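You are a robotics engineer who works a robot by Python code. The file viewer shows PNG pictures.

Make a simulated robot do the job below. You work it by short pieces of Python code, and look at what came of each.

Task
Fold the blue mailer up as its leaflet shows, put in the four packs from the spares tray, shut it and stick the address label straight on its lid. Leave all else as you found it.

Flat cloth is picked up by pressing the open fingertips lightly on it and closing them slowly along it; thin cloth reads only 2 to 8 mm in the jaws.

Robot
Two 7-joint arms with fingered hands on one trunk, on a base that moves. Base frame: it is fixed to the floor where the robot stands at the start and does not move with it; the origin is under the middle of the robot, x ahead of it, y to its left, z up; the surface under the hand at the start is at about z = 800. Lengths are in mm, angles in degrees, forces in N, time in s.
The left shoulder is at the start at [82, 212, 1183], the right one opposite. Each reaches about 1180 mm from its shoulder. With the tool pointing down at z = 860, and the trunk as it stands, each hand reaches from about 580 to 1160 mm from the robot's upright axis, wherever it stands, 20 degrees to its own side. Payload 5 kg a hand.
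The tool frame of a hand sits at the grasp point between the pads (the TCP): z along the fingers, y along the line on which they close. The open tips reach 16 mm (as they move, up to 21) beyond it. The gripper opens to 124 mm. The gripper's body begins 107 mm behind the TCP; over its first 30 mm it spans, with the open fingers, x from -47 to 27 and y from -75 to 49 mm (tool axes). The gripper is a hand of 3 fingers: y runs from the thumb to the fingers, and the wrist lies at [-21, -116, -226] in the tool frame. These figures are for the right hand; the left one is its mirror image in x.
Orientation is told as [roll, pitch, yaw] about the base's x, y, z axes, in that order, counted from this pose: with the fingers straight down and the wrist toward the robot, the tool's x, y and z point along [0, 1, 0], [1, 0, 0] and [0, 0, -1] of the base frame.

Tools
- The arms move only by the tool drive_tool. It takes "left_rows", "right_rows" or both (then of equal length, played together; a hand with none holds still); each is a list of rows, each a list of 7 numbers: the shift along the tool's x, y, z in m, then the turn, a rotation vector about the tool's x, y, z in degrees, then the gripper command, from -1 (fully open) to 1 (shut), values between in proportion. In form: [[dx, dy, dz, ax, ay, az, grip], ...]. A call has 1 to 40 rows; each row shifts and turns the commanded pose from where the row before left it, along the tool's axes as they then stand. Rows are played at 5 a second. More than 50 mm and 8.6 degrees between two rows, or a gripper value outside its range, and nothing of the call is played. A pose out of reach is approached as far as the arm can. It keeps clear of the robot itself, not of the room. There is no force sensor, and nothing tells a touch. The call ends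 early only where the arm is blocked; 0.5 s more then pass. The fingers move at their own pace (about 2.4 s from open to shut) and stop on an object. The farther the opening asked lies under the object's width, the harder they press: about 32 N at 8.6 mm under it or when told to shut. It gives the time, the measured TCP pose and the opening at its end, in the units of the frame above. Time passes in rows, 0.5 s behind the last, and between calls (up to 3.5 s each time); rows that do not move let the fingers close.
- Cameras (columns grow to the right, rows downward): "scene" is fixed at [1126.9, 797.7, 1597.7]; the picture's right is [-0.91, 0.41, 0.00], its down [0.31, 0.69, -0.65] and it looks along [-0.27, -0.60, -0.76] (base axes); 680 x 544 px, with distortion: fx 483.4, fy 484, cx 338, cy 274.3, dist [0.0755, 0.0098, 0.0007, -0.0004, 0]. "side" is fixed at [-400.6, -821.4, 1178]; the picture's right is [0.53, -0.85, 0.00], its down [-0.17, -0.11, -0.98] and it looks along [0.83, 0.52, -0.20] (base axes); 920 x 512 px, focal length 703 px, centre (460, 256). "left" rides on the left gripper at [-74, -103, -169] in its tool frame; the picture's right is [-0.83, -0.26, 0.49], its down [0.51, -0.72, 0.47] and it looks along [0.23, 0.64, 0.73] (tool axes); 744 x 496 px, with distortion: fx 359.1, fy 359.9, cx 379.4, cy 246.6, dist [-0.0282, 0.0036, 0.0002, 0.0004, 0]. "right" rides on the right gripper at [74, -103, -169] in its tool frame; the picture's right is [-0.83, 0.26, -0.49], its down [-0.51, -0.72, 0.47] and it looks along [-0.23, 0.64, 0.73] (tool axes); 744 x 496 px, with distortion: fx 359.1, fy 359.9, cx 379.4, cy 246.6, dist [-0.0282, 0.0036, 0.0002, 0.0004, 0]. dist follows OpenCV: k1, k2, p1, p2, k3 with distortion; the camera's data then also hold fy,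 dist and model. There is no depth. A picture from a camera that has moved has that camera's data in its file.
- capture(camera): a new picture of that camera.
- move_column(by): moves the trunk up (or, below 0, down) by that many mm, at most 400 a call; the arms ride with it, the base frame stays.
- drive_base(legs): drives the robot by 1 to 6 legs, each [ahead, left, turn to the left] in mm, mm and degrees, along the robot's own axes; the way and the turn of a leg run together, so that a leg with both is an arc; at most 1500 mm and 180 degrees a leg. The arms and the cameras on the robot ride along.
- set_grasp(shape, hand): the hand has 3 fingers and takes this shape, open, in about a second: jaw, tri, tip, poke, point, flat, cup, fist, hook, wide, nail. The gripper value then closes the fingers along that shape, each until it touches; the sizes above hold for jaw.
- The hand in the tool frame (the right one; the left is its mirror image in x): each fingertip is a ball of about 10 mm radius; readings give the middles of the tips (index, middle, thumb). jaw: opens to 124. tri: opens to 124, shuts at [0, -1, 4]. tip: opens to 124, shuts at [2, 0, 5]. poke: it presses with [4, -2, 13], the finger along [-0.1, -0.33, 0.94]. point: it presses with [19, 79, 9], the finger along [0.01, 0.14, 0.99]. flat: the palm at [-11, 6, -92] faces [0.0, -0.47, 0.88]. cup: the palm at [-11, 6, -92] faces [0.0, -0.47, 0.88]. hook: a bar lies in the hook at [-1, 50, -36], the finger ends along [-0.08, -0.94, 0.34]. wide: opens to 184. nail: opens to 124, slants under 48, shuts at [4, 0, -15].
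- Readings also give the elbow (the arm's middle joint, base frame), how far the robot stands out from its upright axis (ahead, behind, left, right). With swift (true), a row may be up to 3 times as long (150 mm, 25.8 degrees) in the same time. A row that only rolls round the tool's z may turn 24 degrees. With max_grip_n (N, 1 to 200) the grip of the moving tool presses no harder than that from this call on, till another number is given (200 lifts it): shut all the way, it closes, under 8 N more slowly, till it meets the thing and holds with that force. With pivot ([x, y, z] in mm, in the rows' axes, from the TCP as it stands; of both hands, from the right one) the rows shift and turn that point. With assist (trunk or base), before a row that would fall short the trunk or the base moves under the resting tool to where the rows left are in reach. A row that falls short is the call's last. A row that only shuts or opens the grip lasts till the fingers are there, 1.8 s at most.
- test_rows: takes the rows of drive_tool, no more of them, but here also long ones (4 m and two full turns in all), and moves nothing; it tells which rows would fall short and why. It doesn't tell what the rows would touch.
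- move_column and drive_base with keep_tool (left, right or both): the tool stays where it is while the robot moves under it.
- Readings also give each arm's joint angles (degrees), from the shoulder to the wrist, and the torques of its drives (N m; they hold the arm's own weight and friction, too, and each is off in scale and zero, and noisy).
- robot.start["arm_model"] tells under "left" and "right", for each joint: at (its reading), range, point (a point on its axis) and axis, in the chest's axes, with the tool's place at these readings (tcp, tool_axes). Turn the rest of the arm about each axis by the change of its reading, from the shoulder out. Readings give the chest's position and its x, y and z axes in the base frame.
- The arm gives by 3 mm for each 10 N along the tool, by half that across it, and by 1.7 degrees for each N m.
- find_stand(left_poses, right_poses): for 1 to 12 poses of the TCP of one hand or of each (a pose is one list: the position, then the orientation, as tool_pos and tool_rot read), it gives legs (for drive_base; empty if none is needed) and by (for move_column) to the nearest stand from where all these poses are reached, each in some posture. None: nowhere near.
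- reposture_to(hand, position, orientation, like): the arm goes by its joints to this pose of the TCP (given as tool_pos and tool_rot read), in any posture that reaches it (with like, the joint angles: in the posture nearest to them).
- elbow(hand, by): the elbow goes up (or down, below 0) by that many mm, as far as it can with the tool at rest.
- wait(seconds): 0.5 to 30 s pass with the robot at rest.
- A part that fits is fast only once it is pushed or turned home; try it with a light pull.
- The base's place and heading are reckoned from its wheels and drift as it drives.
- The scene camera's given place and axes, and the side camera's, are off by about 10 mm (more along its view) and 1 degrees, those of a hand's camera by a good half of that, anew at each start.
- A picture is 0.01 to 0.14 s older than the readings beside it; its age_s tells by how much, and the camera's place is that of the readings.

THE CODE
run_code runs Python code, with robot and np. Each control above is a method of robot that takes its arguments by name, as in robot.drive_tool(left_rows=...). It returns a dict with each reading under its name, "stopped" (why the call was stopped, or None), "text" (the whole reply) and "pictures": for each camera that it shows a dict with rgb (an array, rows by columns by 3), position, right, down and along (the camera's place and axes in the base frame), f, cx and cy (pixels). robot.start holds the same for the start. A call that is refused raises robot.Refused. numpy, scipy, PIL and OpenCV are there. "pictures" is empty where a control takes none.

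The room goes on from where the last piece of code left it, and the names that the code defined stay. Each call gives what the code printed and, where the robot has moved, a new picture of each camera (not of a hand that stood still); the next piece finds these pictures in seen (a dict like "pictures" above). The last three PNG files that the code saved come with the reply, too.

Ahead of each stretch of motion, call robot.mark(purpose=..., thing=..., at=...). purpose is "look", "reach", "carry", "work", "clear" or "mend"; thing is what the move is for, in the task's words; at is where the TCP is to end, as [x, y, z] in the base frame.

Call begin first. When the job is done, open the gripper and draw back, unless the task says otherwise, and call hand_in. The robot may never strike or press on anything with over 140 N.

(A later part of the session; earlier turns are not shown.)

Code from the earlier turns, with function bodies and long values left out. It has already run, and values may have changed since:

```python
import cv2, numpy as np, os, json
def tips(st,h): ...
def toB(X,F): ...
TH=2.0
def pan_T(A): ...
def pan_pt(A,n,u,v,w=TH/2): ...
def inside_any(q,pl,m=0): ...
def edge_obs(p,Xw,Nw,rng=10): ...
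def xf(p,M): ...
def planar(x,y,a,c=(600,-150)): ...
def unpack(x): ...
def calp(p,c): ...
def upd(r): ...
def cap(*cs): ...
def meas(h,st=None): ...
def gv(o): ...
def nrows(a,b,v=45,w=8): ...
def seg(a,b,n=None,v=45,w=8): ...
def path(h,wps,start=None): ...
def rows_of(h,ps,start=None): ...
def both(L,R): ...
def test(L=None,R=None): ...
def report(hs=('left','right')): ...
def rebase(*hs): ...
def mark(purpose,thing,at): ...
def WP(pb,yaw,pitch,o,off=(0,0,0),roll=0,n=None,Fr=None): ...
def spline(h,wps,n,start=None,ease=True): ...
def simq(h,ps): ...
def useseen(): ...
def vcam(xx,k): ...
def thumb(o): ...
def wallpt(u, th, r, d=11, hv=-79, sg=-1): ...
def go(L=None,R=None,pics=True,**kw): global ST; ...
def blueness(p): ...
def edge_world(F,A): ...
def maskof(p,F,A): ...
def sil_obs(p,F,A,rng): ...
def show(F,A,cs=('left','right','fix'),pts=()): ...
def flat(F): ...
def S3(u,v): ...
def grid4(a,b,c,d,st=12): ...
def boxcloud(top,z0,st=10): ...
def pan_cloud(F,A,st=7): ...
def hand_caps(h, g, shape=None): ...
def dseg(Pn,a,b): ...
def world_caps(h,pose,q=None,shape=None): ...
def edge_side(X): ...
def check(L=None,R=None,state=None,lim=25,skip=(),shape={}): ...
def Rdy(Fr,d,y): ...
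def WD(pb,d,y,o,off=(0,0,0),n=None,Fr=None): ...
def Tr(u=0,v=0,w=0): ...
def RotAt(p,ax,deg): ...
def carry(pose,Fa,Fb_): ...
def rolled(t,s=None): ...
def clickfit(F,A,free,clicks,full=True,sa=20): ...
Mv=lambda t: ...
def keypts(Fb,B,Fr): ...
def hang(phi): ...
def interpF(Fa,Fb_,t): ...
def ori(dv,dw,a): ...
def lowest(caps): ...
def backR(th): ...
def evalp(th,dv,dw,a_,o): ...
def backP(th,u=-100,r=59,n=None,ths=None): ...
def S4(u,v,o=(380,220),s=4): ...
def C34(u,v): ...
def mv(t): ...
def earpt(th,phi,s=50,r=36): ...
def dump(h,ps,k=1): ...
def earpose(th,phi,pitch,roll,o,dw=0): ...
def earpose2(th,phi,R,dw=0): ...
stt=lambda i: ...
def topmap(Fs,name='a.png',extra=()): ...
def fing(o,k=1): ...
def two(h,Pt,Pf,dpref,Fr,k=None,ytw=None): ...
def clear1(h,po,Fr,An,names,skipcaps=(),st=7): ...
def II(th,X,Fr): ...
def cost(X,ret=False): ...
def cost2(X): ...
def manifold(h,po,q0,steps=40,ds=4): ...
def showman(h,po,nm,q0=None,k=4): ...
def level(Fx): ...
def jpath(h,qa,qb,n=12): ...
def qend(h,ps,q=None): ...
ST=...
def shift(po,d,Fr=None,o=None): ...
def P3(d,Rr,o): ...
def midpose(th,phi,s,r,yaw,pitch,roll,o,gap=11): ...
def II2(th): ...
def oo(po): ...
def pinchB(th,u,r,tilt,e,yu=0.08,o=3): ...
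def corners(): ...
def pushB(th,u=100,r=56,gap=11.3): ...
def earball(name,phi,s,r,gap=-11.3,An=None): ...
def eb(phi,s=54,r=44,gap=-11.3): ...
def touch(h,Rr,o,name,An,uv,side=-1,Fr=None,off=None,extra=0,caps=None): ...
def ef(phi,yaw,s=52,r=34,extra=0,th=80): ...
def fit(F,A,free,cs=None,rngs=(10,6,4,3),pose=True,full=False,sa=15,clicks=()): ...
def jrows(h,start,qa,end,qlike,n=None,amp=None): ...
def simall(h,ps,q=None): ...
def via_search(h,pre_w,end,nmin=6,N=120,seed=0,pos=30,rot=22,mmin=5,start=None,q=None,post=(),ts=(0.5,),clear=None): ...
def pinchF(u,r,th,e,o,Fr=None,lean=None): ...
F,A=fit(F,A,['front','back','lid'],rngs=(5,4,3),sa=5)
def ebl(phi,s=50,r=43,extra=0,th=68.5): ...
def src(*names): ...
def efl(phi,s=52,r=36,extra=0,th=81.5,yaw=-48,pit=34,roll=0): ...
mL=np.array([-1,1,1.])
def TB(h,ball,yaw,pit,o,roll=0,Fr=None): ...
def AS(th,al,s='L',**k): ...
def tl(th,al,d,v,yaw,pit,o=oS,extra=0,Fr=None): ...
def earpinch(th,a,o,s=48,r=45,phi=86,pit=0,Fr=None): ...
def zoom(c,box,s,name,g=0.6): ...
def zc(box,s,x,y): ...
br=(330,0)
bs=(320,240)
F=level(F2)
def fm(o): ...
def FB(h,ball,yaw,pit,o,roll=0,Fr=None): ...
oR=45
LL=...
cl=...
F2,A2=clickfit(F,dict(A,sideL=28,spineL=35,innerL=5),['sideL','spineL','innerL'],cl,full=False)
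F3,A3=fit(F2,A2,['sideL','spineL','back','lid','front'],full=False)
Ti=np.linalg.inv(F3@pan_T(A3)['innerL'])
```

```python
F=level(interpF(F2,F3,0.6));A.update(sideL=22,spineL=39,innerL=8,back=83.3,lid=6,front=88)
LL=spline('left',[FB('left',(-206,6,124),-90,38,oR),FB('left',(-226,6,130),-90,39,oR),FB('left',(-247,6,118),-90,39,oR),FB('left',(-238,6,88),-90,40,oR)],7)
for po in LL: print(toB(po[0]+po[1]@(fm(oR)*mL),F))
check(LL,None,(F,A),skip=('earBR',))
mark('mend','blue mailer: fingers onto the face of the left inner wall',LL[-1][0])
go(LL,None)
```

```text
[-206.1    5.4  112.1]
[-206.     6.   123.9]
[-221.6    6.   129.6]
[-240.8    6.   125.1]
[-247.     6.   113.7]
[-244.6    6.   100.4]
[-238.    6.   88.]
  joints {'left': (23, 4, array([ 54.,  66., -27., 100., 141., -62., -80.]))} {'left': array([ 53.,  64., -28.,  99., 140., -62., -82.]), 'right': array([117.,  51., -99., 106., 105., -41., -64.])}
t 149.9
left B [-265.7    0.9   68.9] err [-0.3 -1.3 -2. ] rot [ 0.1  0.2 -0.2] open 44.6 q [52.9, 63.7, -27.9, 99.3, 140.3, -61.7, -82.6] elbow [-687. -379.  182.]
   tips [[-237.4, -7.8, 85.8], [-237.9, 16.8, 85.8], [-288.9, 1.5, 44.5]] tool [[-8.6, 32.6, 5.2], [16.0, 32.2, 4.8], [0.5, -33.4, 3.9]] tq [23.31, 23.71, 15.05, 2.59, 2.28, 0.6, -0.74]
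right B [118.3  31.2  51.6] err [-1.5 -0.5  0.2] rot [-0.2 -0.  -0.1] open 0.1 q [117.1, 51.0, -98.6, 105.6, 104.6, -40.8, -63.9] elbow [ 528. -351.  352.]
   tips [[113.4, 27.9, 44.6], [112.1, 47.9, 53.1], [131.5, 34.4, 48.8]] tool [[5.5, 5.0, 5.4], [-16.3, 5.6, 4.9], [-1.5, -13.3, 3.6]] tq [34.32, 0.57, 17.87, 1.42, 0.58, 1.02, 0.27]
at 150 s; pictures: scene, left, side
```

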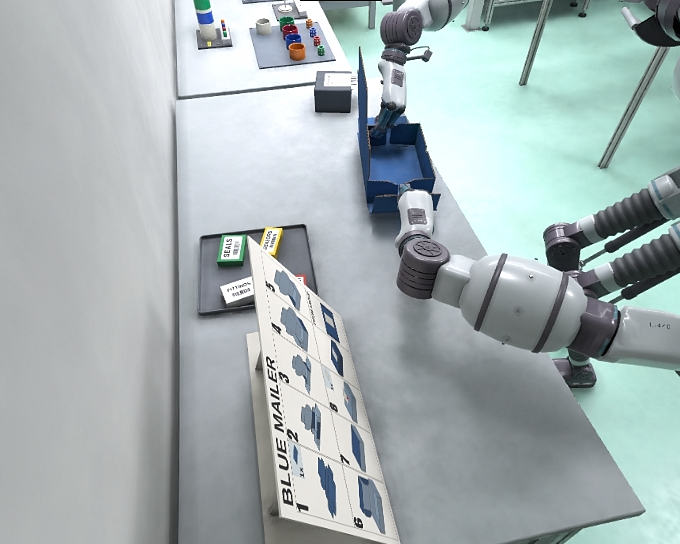

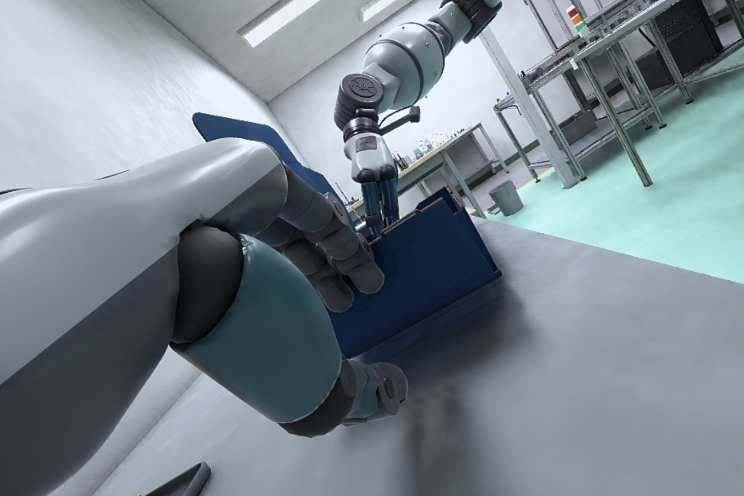

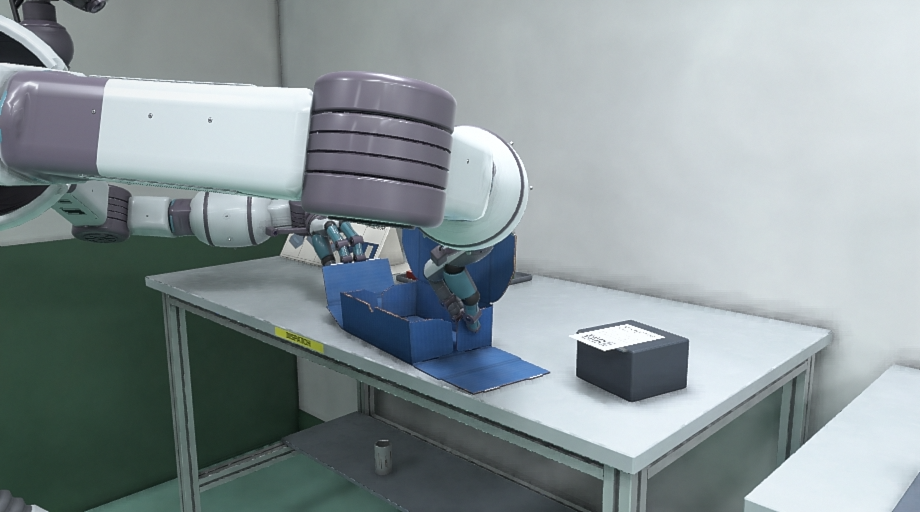

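```python
useseen();cap('right')
F3,A3=fit(F,dict(A,sideL=24,spineL=41),['sideL','spineL','back','lid','front'],full=False)
print(pan_pt(A3,'innerL',-273.5,0),pan_pt(A3,'innerL',-202.5-52,0,TH/2-11))
show(F3,A3,cs=('left',))
report(('right',))
print(ST['right_opening'])
```

```text
fit shift [-4.   1.   0.4] {'sideL': (26.7, 26), 'spineL': (38.5, 0), 'back': (82.6, 82), 'lid': (6.8, 55), 'front': (88.6, 79)} n [315, 145, 86, 24] mad 0.4
[-211.4    0.   107.9] [-216.5    0.    86.5]
right B [118.3  31.2  51.6] err [-1.5 -0.5  0.2] rot [-0.2 -0.  -0.1] open 0.1 q [117.1, 51.0, -98.6, 105.6, 104.6, -40.8, -63.9] elbow [ 528. -351.  352.]
   tips [[113.4, 27.9, 44.6], [112.1, 47.9, 53.1], [131.5, 34.4, 48.8]] tool [[5.5, 5.0, 5.4], [-16.3, 5.6, 4.9], [-1.5, -13.3, 3.6]] tq [34.32, 0.57, 17.87, 1.42, 0.58, 1.02, 0.27]
0.1
at 150 s; pictures: a.png
```

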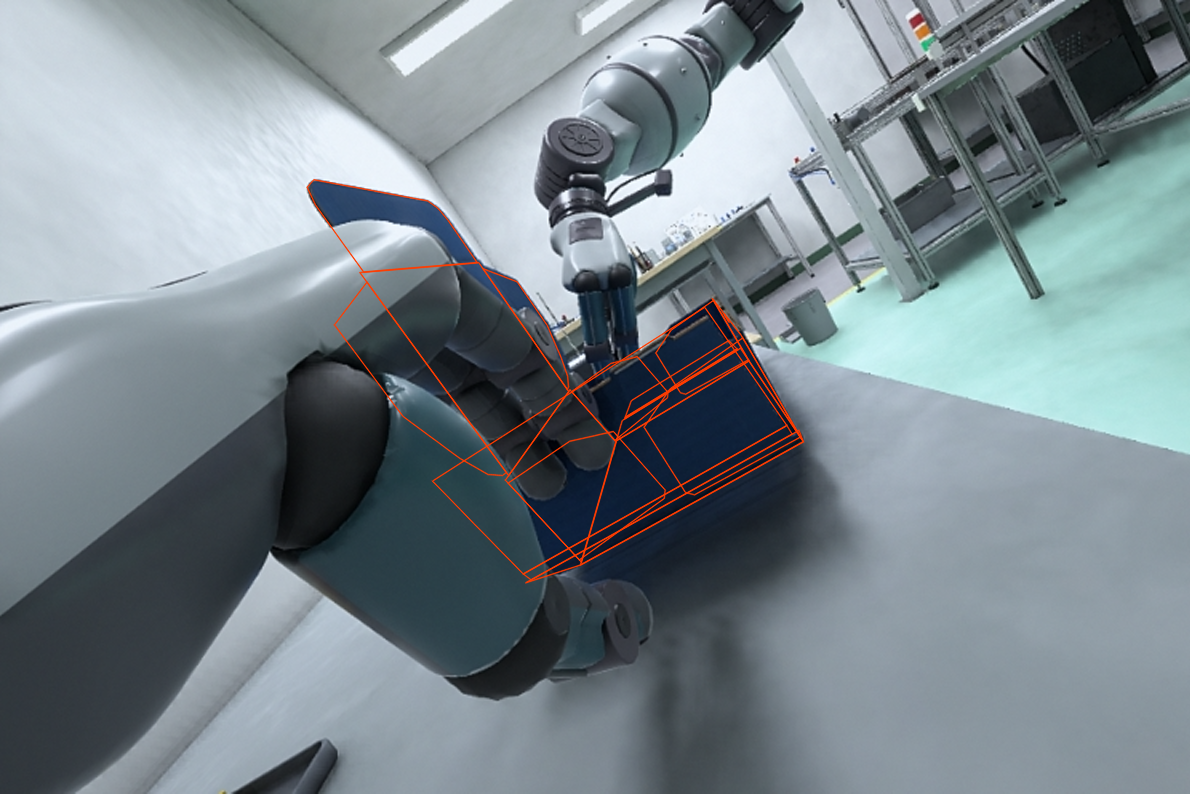

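```python
F=level(interpF(F,F3,0.6));A.update(sideL=26,spineL=39,innerL=8)
LL=spline('left',[FB('left',(-218,7,90),-90,40,oR),FB('left',(-180,8,112),-90,39,oR),FB('left',(-124,9,120),-90,38,oR),FB('left',(-94,9,113.5),-90,37,oR),FB('left',(-81,9,105),-90,36,oR)],11)
for po in LL: print(toB(po[0]+po[1]@(fm(oR)*mL),F),toB(po[0]+po[1]@(thumb(oR)*mL),F))
check(LL,None,(F,dict(A,sideL=90,spineL=55,innerL=14)),skip=('earBR','innerL','spineL'))
mark('work','blue mailer: raise the left side wall and roll its inner wall over',LL[-1][0])
go(LL,None)
```

```text
[-225.     6.8   88.8] [-275.5    2.6   46.7]
[-212.7    7.1   91.6] [-263.3    2.9   49.6]
[-199.8    7.5  100. ] [-250.6    3.2   58.2]
[-185.7    7.9  109.8] [-236.9    3.6   68.4]
[-169.4    8.2  114.5] [-220.8    4.    73.4]
[-151.7    8.6  117.8] [-203.3    4.4   77. ]
[-133.9    8.9  119.7] [-185.8    4.6   79.2]
[-117.3    9.   119.5] [-169.4    4.8   79.3]
[-102.     9.   116.1] [-154.5    4.8   76.4]
[-89.9   9.  111.5] [-142.7    4.8   72.4]
[-81.   9. 105.] [-134.4    4.7   66.5]
  near ('left', 'thb', 'sideL') 2.1 row 10
  near ('left', 'thb', 'earBL') 4.5 row 10
  joints {'left': (25, 0, array([ 54.,  63., -29., 100., 139., -61., -81.]))} {'left': array([ 67.,  55., -41., 106., 123., -51., -63.]), 'right': array([117.,  51., -99., 106., 105., -41., -64.])}
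t 152.7
left B [-108.9    1.6   87.8] err [ 0.6 -3.6 -2. ] rot [ 0.1 -0.3 -0.5] open 43.7 q [66.7, 54.8, -40.8, 106.5, 123.6, -50.5, -64.3] elbow [-629. -304.  154.]
   tips [[-78.8, -6.5, 102.3], [-80.0, 17.3, 103.0], [-133.5, 2.4, 64.9]] tool [[-7.8, 32.9, 6.2], [16.0, 32.2, 4.8], [0.5, -33.4, 3.9]] tq [26.56, 13.44, 13.72, 2.82, 1.67, 1.01, -0.88]
right B [120.7  30.1  51.5] err [-1.6 -0.5  0.1] rot [-0.2 -0.  -0.1] open 0.1 q [117.1, 50.9, -98.6, 105.6, 104.6, -40.7, -63.9] elbow [ 529. -354.  352.]
   tips [[115.8, 26.8, 44.5], [114.5, 46.8, 53.0], [133.9, 33.3, 48.7]] tool [[5.5, 5.0, 5.4], [-16.3, 5.6, 4.9], [-1.5, -13.3, 3.6]] tq [34.39, 1.32, 18.04, 1.92, 0.59, 1.11, 0.33]
at 153 s; pictures: scene, left, side
```

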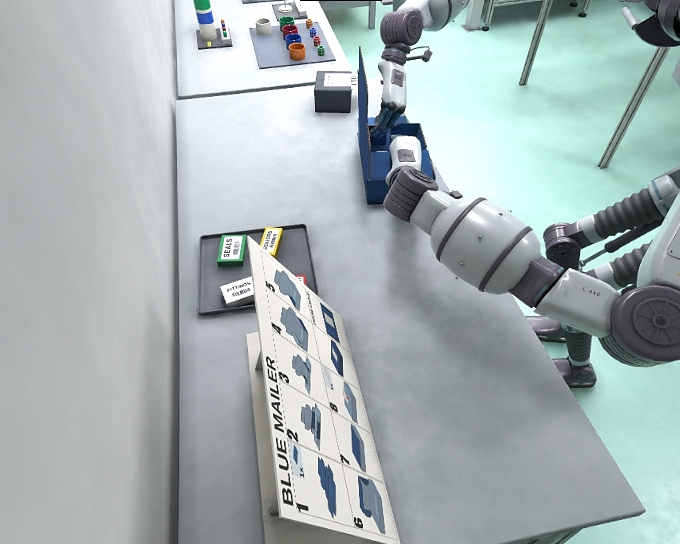

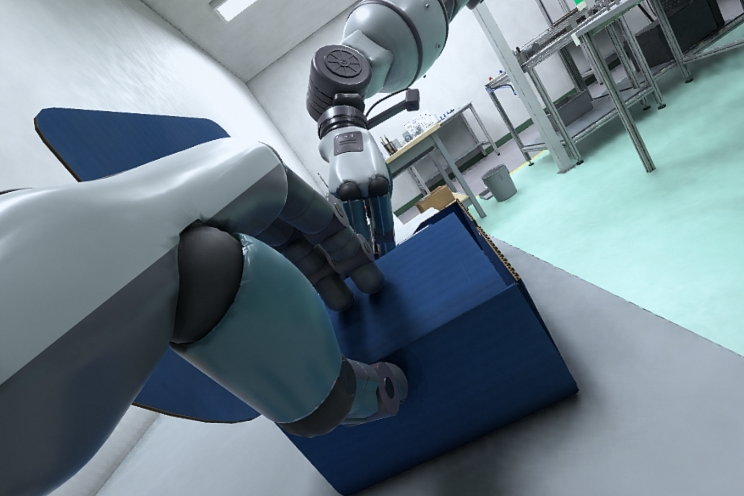

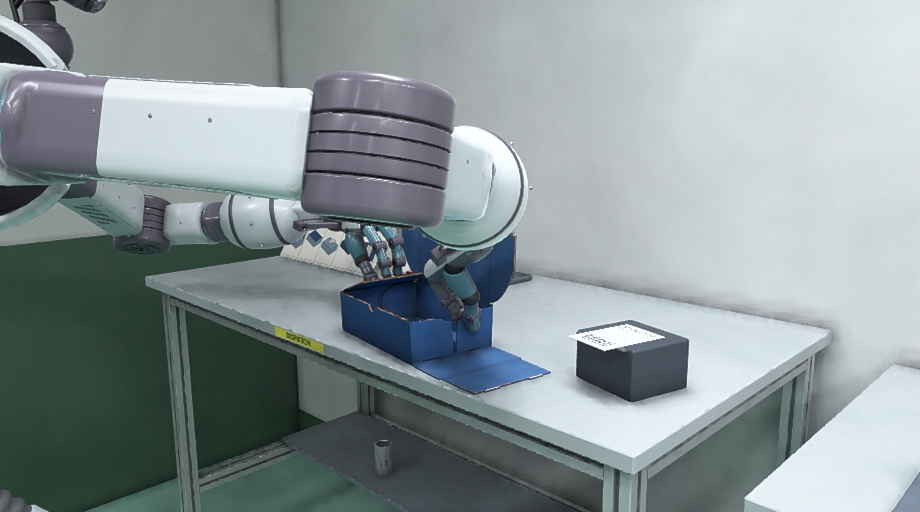

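```python
useseen();cap('right')
cl=[('left','sideL',-196,-79,np.array([517.5,283.])),('left','innerL',-273.5,-72.5,np.array([453,212.])),('left','sideL',-123.5,-79.5,np.array([578,392.])),('left','front',-119,-151,np.array([521,279.])),('side','front',119,-151,np.array([410,322.])),('side','front',-119,-80,np.array([344,330.])),('side','sideR',273.5,72.5,np.array([550,373.5]))]
F2,A2=clickfit(F,dict(A,sideL=88,spineL=58,innerL=14),['sideL','spineL','innerL','front'],cl,full=False)
show(F2,A2,cs=('left','right'))
zoom('right',(330,0,570,200),5,'c')
Ti=np.linalg.inv(F2@pan_T(A2)['innerL'])
print([np.round((Ti@np.r_[t,1])[:3]+[202.5,0,0],1) for t in tips(ST,'left')],toB(tips(ST,'left'),F2))
```

```text
click [ 3.1 -0.4 -0.   0.   0.   0.8] {'sideL': np.float64(89.4), 'spineL': np.float64(55.7), 'innerL': np.float64(11.8), 'front': np.float64(87.1)} [1.8 0.5 6.4 0.7 0.9 1.7 1.5]
[array([-42.5,  -5. ,  -7.1]), array([-42. ,  18.9,  -8.1]), array([22.4,  4.6,  6. ])] [[ -81.9   -5.   102.3]
 [ -82.8   18.9  103. ]
 [-136.5    4.6   64.9]]
at 153 s; pictures: a.png, b.png, c.png
```

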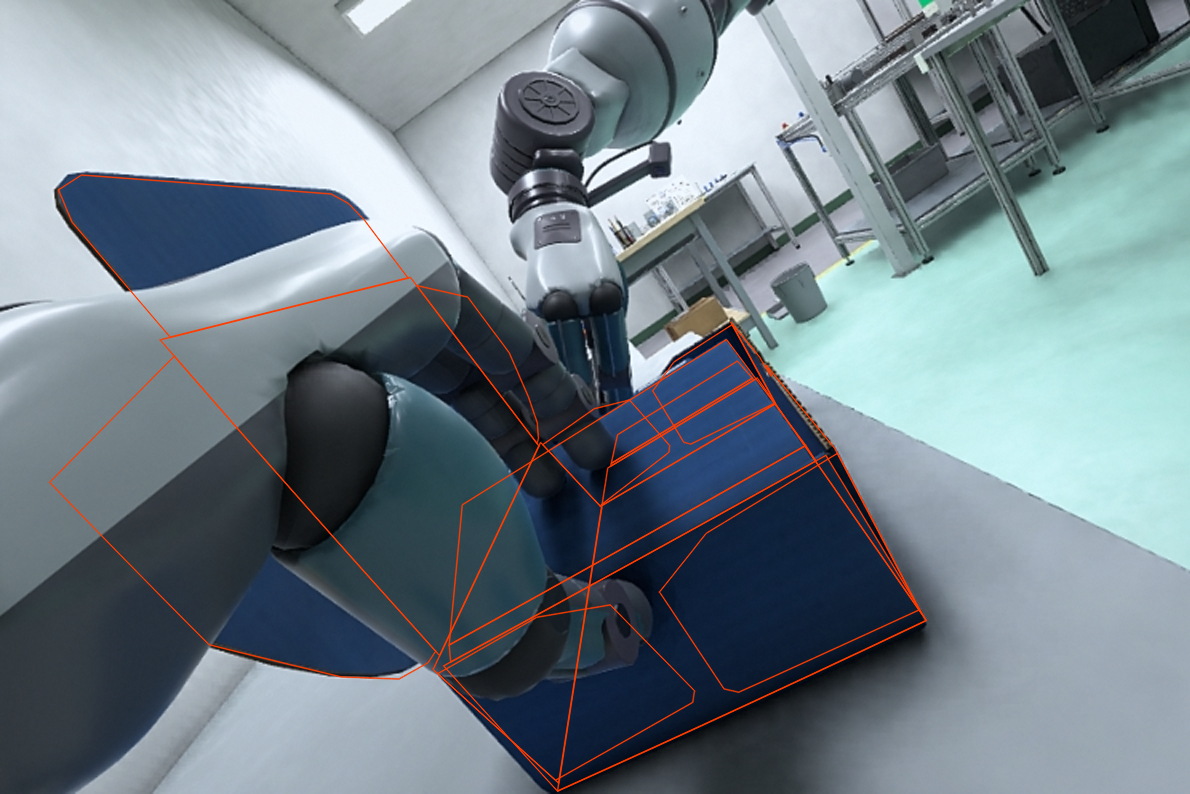

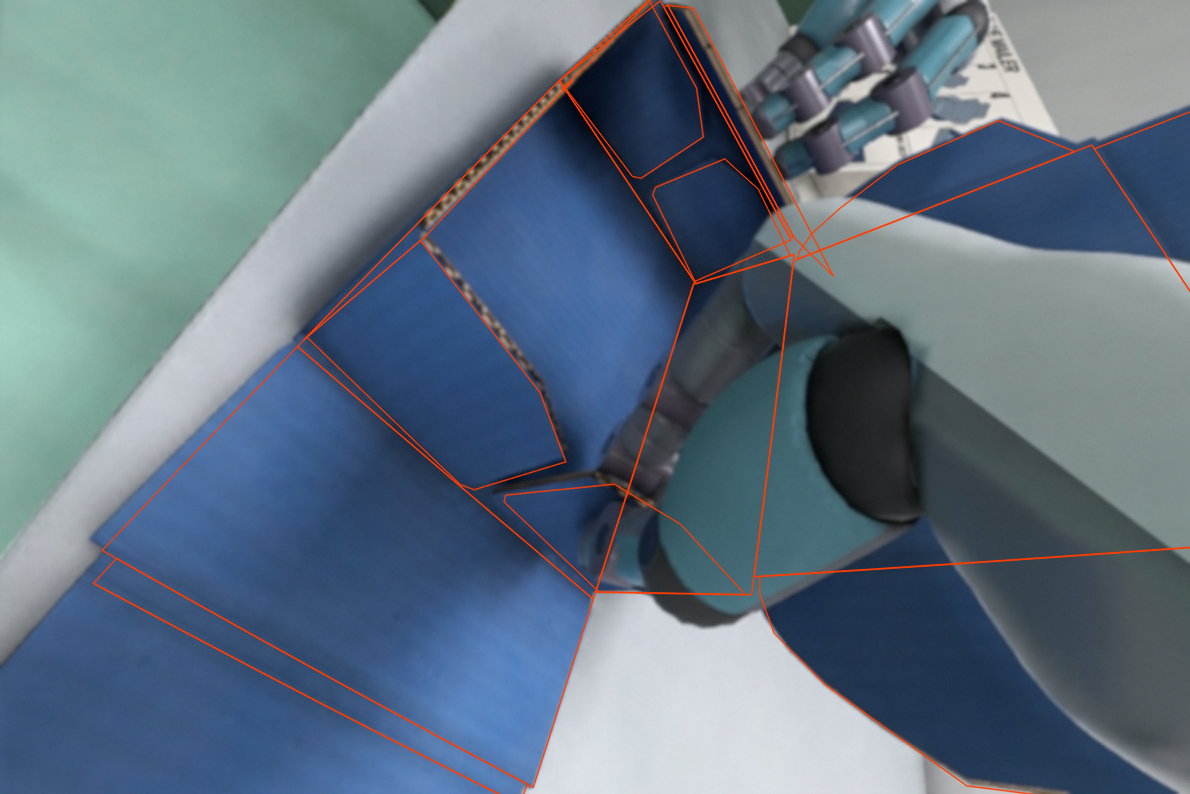

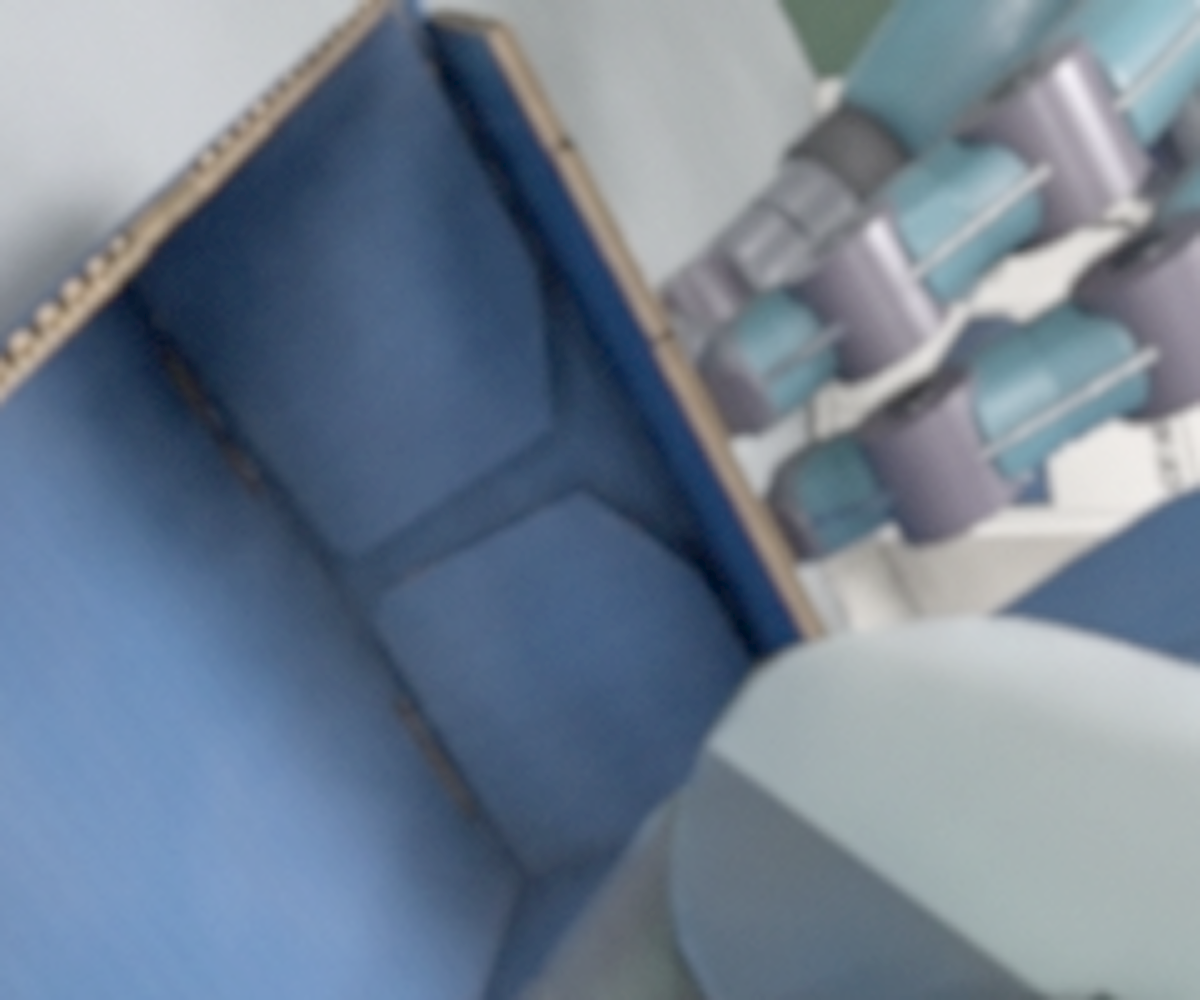

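```python
F=level(interpF(F,F2,0.7));A.update(sideL=89.5,spineL=56,innerL=12,back=83,lid=6.5)
print(toB(tips(ST,'left'),F))
for rl in(0,-10,10):
    LL=[TB('left',(-134,4,66-3*t),-90,36-54*t,oR,roll=rl*t) for t in np.arange(1,9)/8]
    print(rl,toB(LL[-1][0]+LL[-1][1]@(fm(oR)*mL),F),toB(LL[-1][0]+LL[-1][1]@np.array([21,-116,-226]),F))
    check(LL,None,(F,A),skip=('earBR','innerL','spineL','sideL','earBL','earFL'),lim=45)
```

```text
[[ -81.    -5.4  102.3]
 [ -81.9   18.4  103. ]
 [-135.6    3.9   64.9]]
0 [-71.5   8.2  42.5] [-141.    25.5  307.4]
  near ('left', 'wrist', 'tuck') 7.2 row 7
  joints {'left': (34, 7, array([ 98.,  43., -69., 107.,  82., -81., -21.]))} {'left': array([ 98.,  43., -69., 107.,  82., -81., -21.]), 'right': array([117.,  51., -99., 106., 105., -41., -64.])}
-10 [-71.5   4.6  42.1] [-141.    67.6  300. ]
  near ('left', 'flange', 'lid') -5.6 row 7
  near ('left', 'flange', 'wingL') -4.3 row 7
  near ('left', 'wrist', 'tuck') -24.0 row 7
  near ('left', 'flange', 'tuck') -5.1 row 7
  joints {'left': (30, 7, array([ 99.,  41., -69., 100.,  91., -85., -23.]))} {'left': array([ 99.,  41., -69., 100.,  91., -85., -23.]), 'right': array([117.,  51., -99., 106., 105., -41., -64.])}
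10 [-71.5  11.7  43.5] [-141.   -17.3  307.4]
  joints {'left': (30, 6, array([ 94.,  48., -66., 114.,  76., -73., -21.]))} {'left': array([ 97.,  45., -69., 114.,  72., -79., -18.]), 'right': array([117.,  51., -99., 106., 105., -41., -64.])}
at 153 s; pictures: none, as the robot has not moved
```

```python
LL=[TB('left',(-134,4,66-3*t),-90,36-54*t,oR,roll=7*t) for t in np.arange(1,9)/8]
mark('work','blue mailer: roll the left inner wall down',LL[-1][0])
go(LL,None,max_grip_n=40)
```

```text
t 154.6
left B [-99.    2.8  55.9] err [ 1.5 -2.5 -0.9] rot [ 0.2  0.  -0.2] open 44.4 q [95.6, 44.6, -67.3, 112.6, 73.9, -80.2, -18.8] elbow [-547. -170.  239.]
   tips [[-70.7, -3.4, 40.3], [-69.8, 20.3, 43.5], [-133.3, 1.9, 62.5]] tool [[-8.0, 31.5, 5.2], [16.0, 32.2, 4.8], [-0.2, -34.7, 4.3]] tq [33.89, 1.46, 14.1, -0.35, -0.03, 0.85, -0.98]
right B [119.3  29.2  51.5] err [-1.2 -0.5  0.1] rot [-0.2  0.1  0. ] open 0.1 q [117.1, 50.9, -98.6, 105.6, 104.6, -40.8, -63.9] elbow [ 523. -359.  352.]
   tips [[114.3, 26.0, 44.5], [113.2, 46.0, 53.0], [132.5, 32.3, 48.7]] tool [[5.5, 5.0, 5.4], [-16.3, 5.6, 4.9], [-1.5, -13.3, 3.6]] tq [34.42, 1.37, 18.24, 1.77, 0.64, 0.97, 0.32]
at 155 s; pictures: scene, left, side
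```

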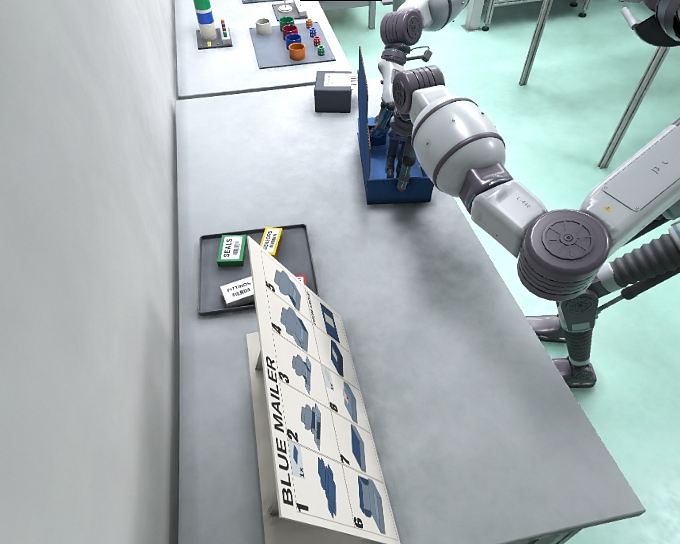

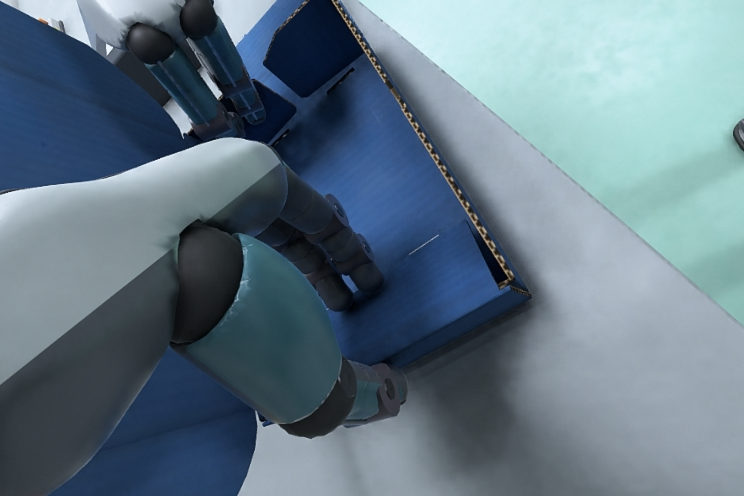

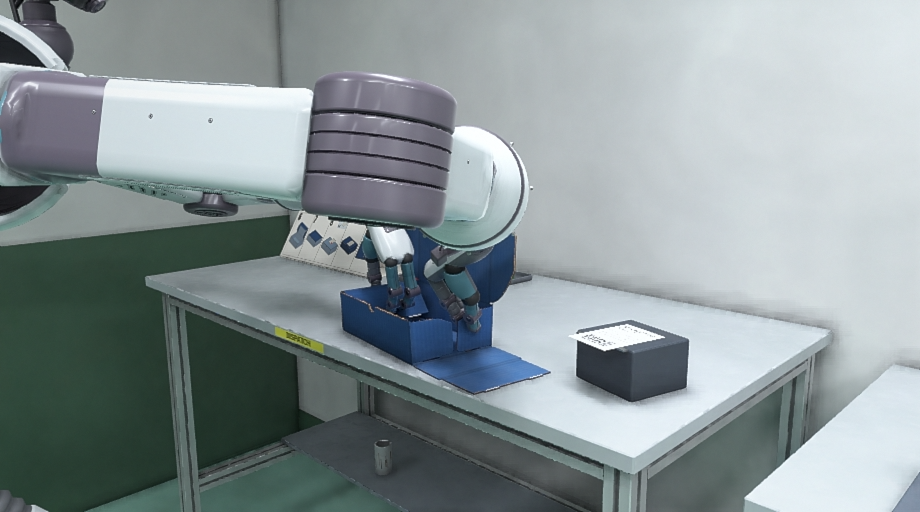

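```python
useseen();cap('right')
F2,A2=fit(F,dict(A,sideL=90,spineL=85,innerL=54),['back','lid','front'],full=False)
F2,A2=clickfit(F2,A2,['innerL'],[('left','innerL',-273.5,-72.5,np.array([466,221.])),('left','sideL',-123.5,-79.5,np.array([531,295.])),('left','front',-119,-151,np.array([511,278.])),('side','front',119,-151,np.array([410,322.])),('side','front',-119,-80,np.array([344,330.])),('side','sideR',273.5,72.5,np.array([550,373.5]))],full=False)
show(F2,A2,cs=('right',))
zoom('left',(330,170,570,390),5,'b',0.5)
zoom('right',(330,0,570,200),5,'c')
Ti=np.linalg.inv(F2@pan_T(A2)['innerL'])
print([np.round((Ti@np.r_[t,1])[:3]+[202.5,0,0],1) for t in tips(ST,'left')],toB(tips(ST,'left'),F2))
```

```text
fit shift [ 0.2  0.8 -0.5] {'back': (82.8, 83), 'lid': (6.5, 54), 'front': (87.4, 49)} n [282, 182, 28, 37] mad 0.47
click [ 1.6  0.3 -0.   0.   0.   0. ] {'innerL': np.float64(52.4)} [0.4 0.3 0.3 0.9 1.  0.9]
[array([-55.1,  -5.1,  -7.6]), array([-53.2,  18.7, -10.3]), array([ 3.6, -0.2, 23.6])] [[ -72.4   -5.1   40.3]
 [ -71.7   18.7   43.5]
 [-135.1   -0.2   62.5]]
at 155 s; pictures: a.png, b.png, c.png
```

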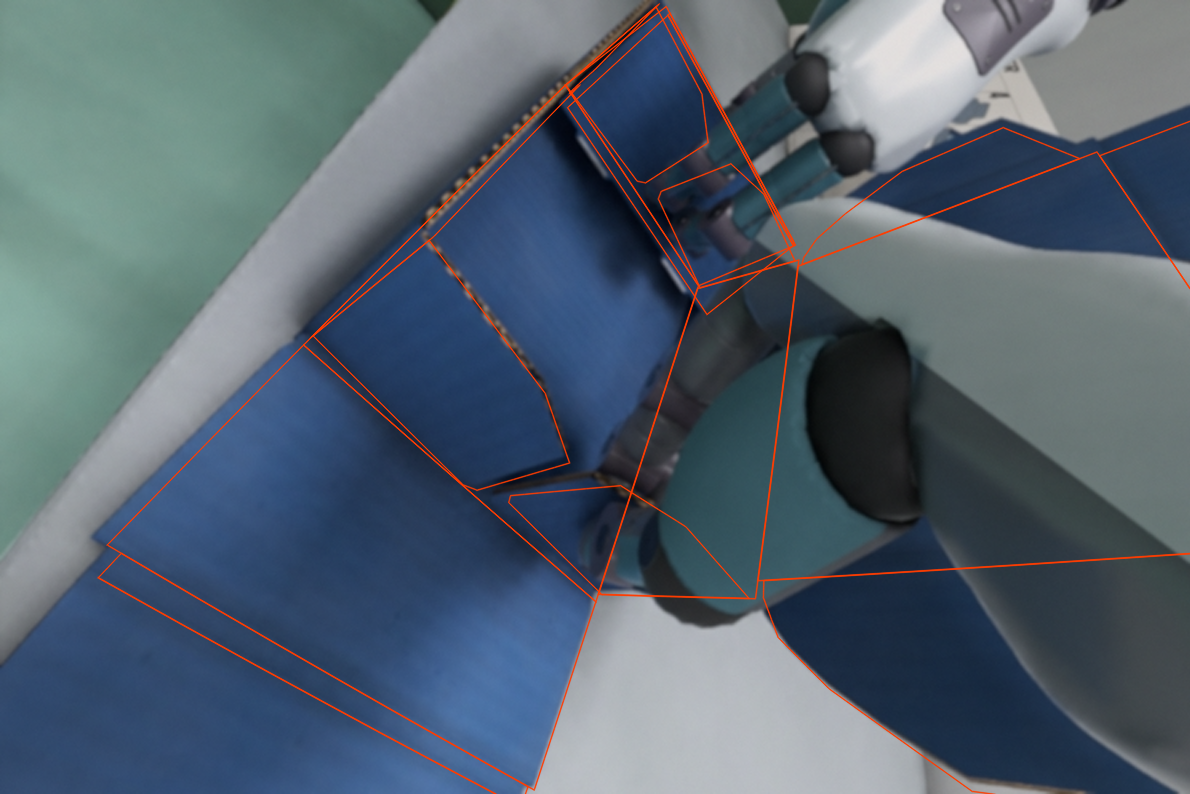

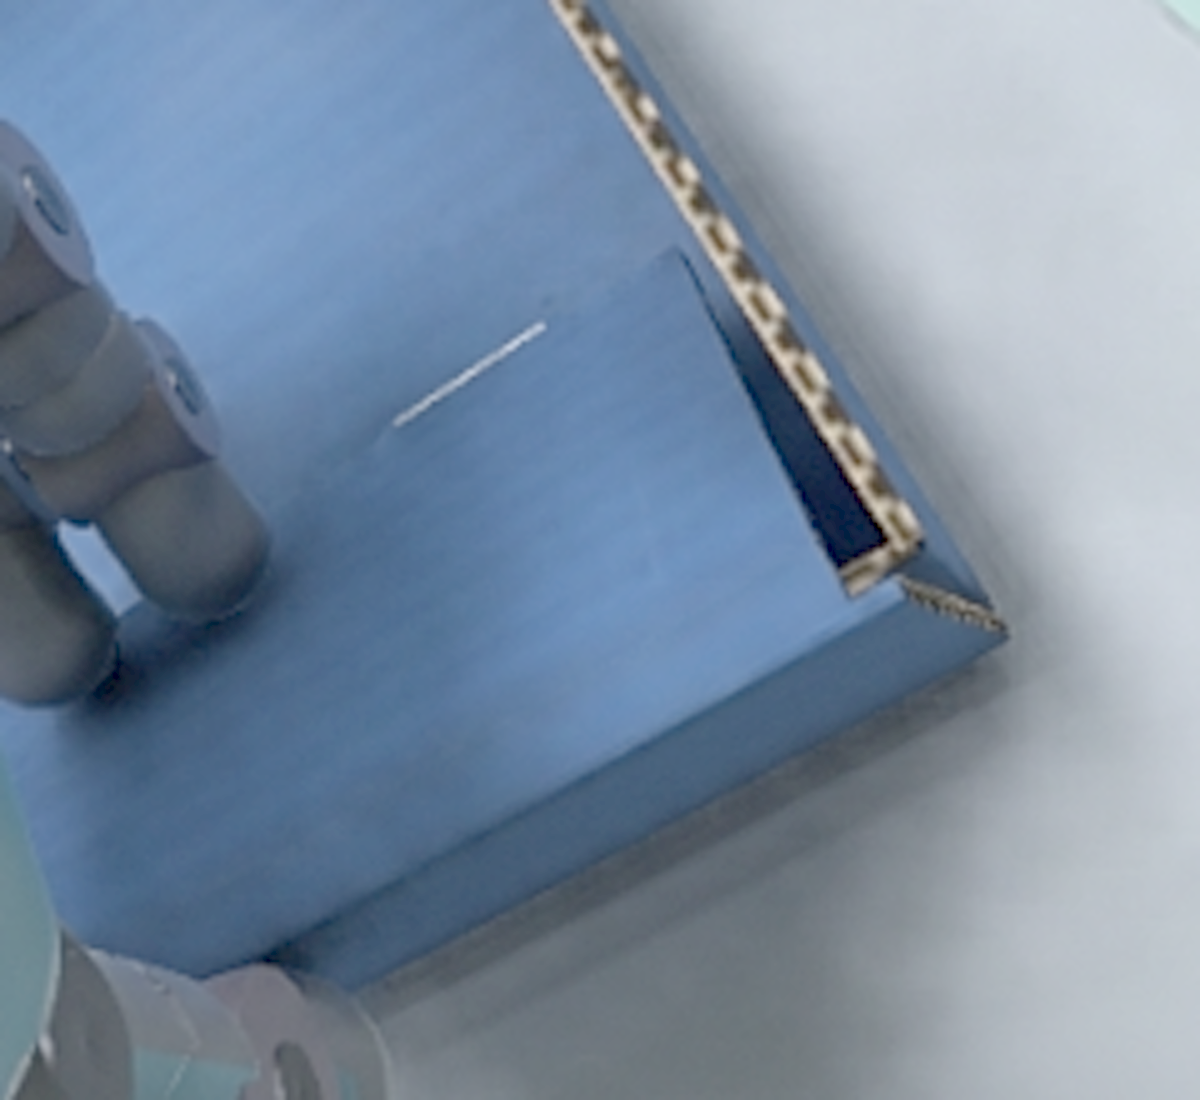

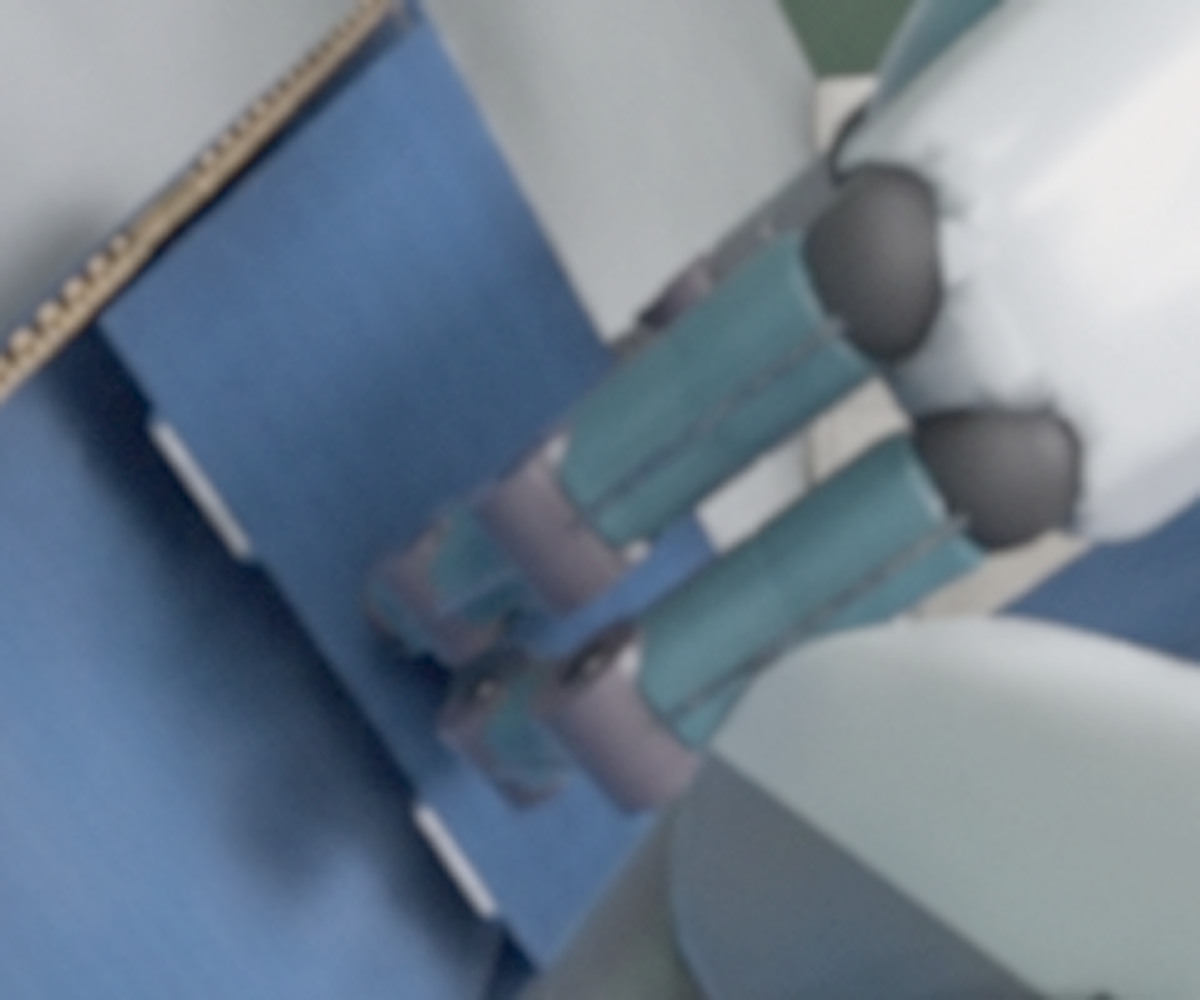

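```python
F=level(interpF(F,F2,0.7));A.update(sideL=90,spineL=85,innerL=52)
def mid(h,ub,wb,v,pit,o,roll,yaw=None,Fr=None):
    return TB(h,(ub,v,wb),(-90 if h=='left' else 90) if yaw is None else yaw,pit,o,roll=roll,Fr=Fr)
ks=[(55,-20,37),(48,-21,28),(42,-20,18),(39,-16,9)]
LL=[mid('left',-134.8,h_,3,p_,o_,7) for h_,p_,o_ in ks]
for po,k in zip(LL,ks): print(toB(po[0]+po[1]@(fm(k[2])*mL),F)+[122.5,0,0])
LL=LL+[(LL[-1][0],LL[-1][1],1.)]*2
mark('work','blue mailer: press the left inner wall home',LL[-1][0])
go(LL,None)
```

```text
[41.9  9.7 35.7]
[33.2  9.4 31. ]
[24.1  8.9 29.2]
[16.3  8.2 31.2]
t 156.7
left B [-118.7    0.7   40.2] err [-0.3 -2.8  1.4] rot [ 0.5  0.  -0.3] open 25.2 q [93.1, 47.4, -66.5, 113.4, 74.1, -76.9, -21.5] elbow [-565. -189.  230.]
   tips [[-100.5, -7.2, 29.2], [-99.1, 17.6, 32.6], [-139.5, 1.0, 42.7]] tool [[-9.2, 20.3, 4.4], [15.9, 21.5, 4.0], [0.5, -20.6, 3.4]] tq [29.84, 2.75, 12.54, -0.15, 0.32, 0.51, -1.03]
right B [117.   28.9  51.8] err [-2.1 -0.7  0.4] rot [-0.  -0.1  0.2] open 0.1 q [117.1, 50.9, -98.5, 105.5, 104.7, -40.8, -64.1] elbow [ 524. -357.  352.]
   tips [[113.5, 25.4, 45.2], [109.3, 45.1, 53.0], [129.6, 32.5, 49.6]] tool [[5.6, 3.6, 4.9], [-15.7, 7.1, 5.0], [-2.1, -12.7, 3.2]] tq [35.31, 2.21, 17.59, 0.96, 0.34, 0.83, 0.35]
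at 157 s; pictures: scene, left, side
```

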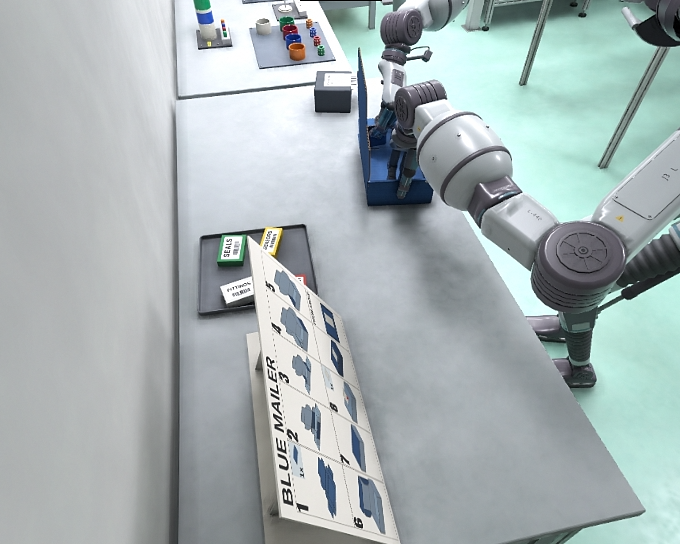

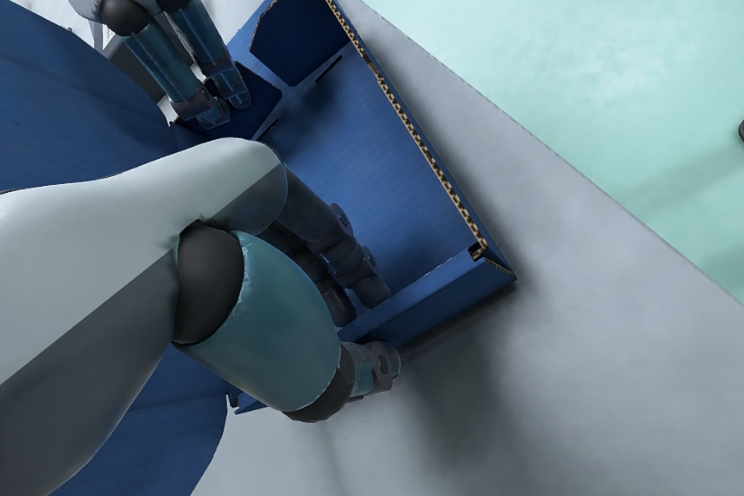

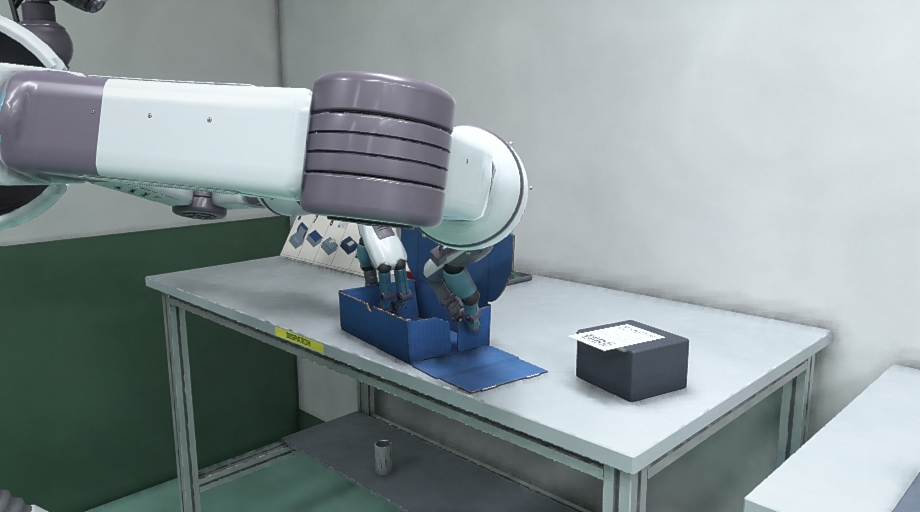

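```python
useseen();cap('right')
F2,A2=fit(F,dict(A,sideL=90,spineL=90,innerL=76),['back','lid','front','sideL'],full=True)
show(F2,A2,cs=('left',))
zoom('left',(330,170,570,390),5,'b',0.5)
zoom('right',(330,0,570,200),5,'c',0.45)
print(toB(tips(ST,'left'),F2))
```

```text
fit shift [-10.1  -0.7   0.4   0.3  -0.1  -0.3] {'back': (81.9, 85), 'lid': (6.5, 57), 'front': (90.1, 47), 'sideL': (94.4, 35)} n [275, 180, 14, 46] mad 0.36
[[ -90.3   -6.8   29.1]
 [ -89.    18.1   32.3]
 [-129.3    1.4   42.6]]
at 158 s; pictures: a.png, b.png, c.png
```

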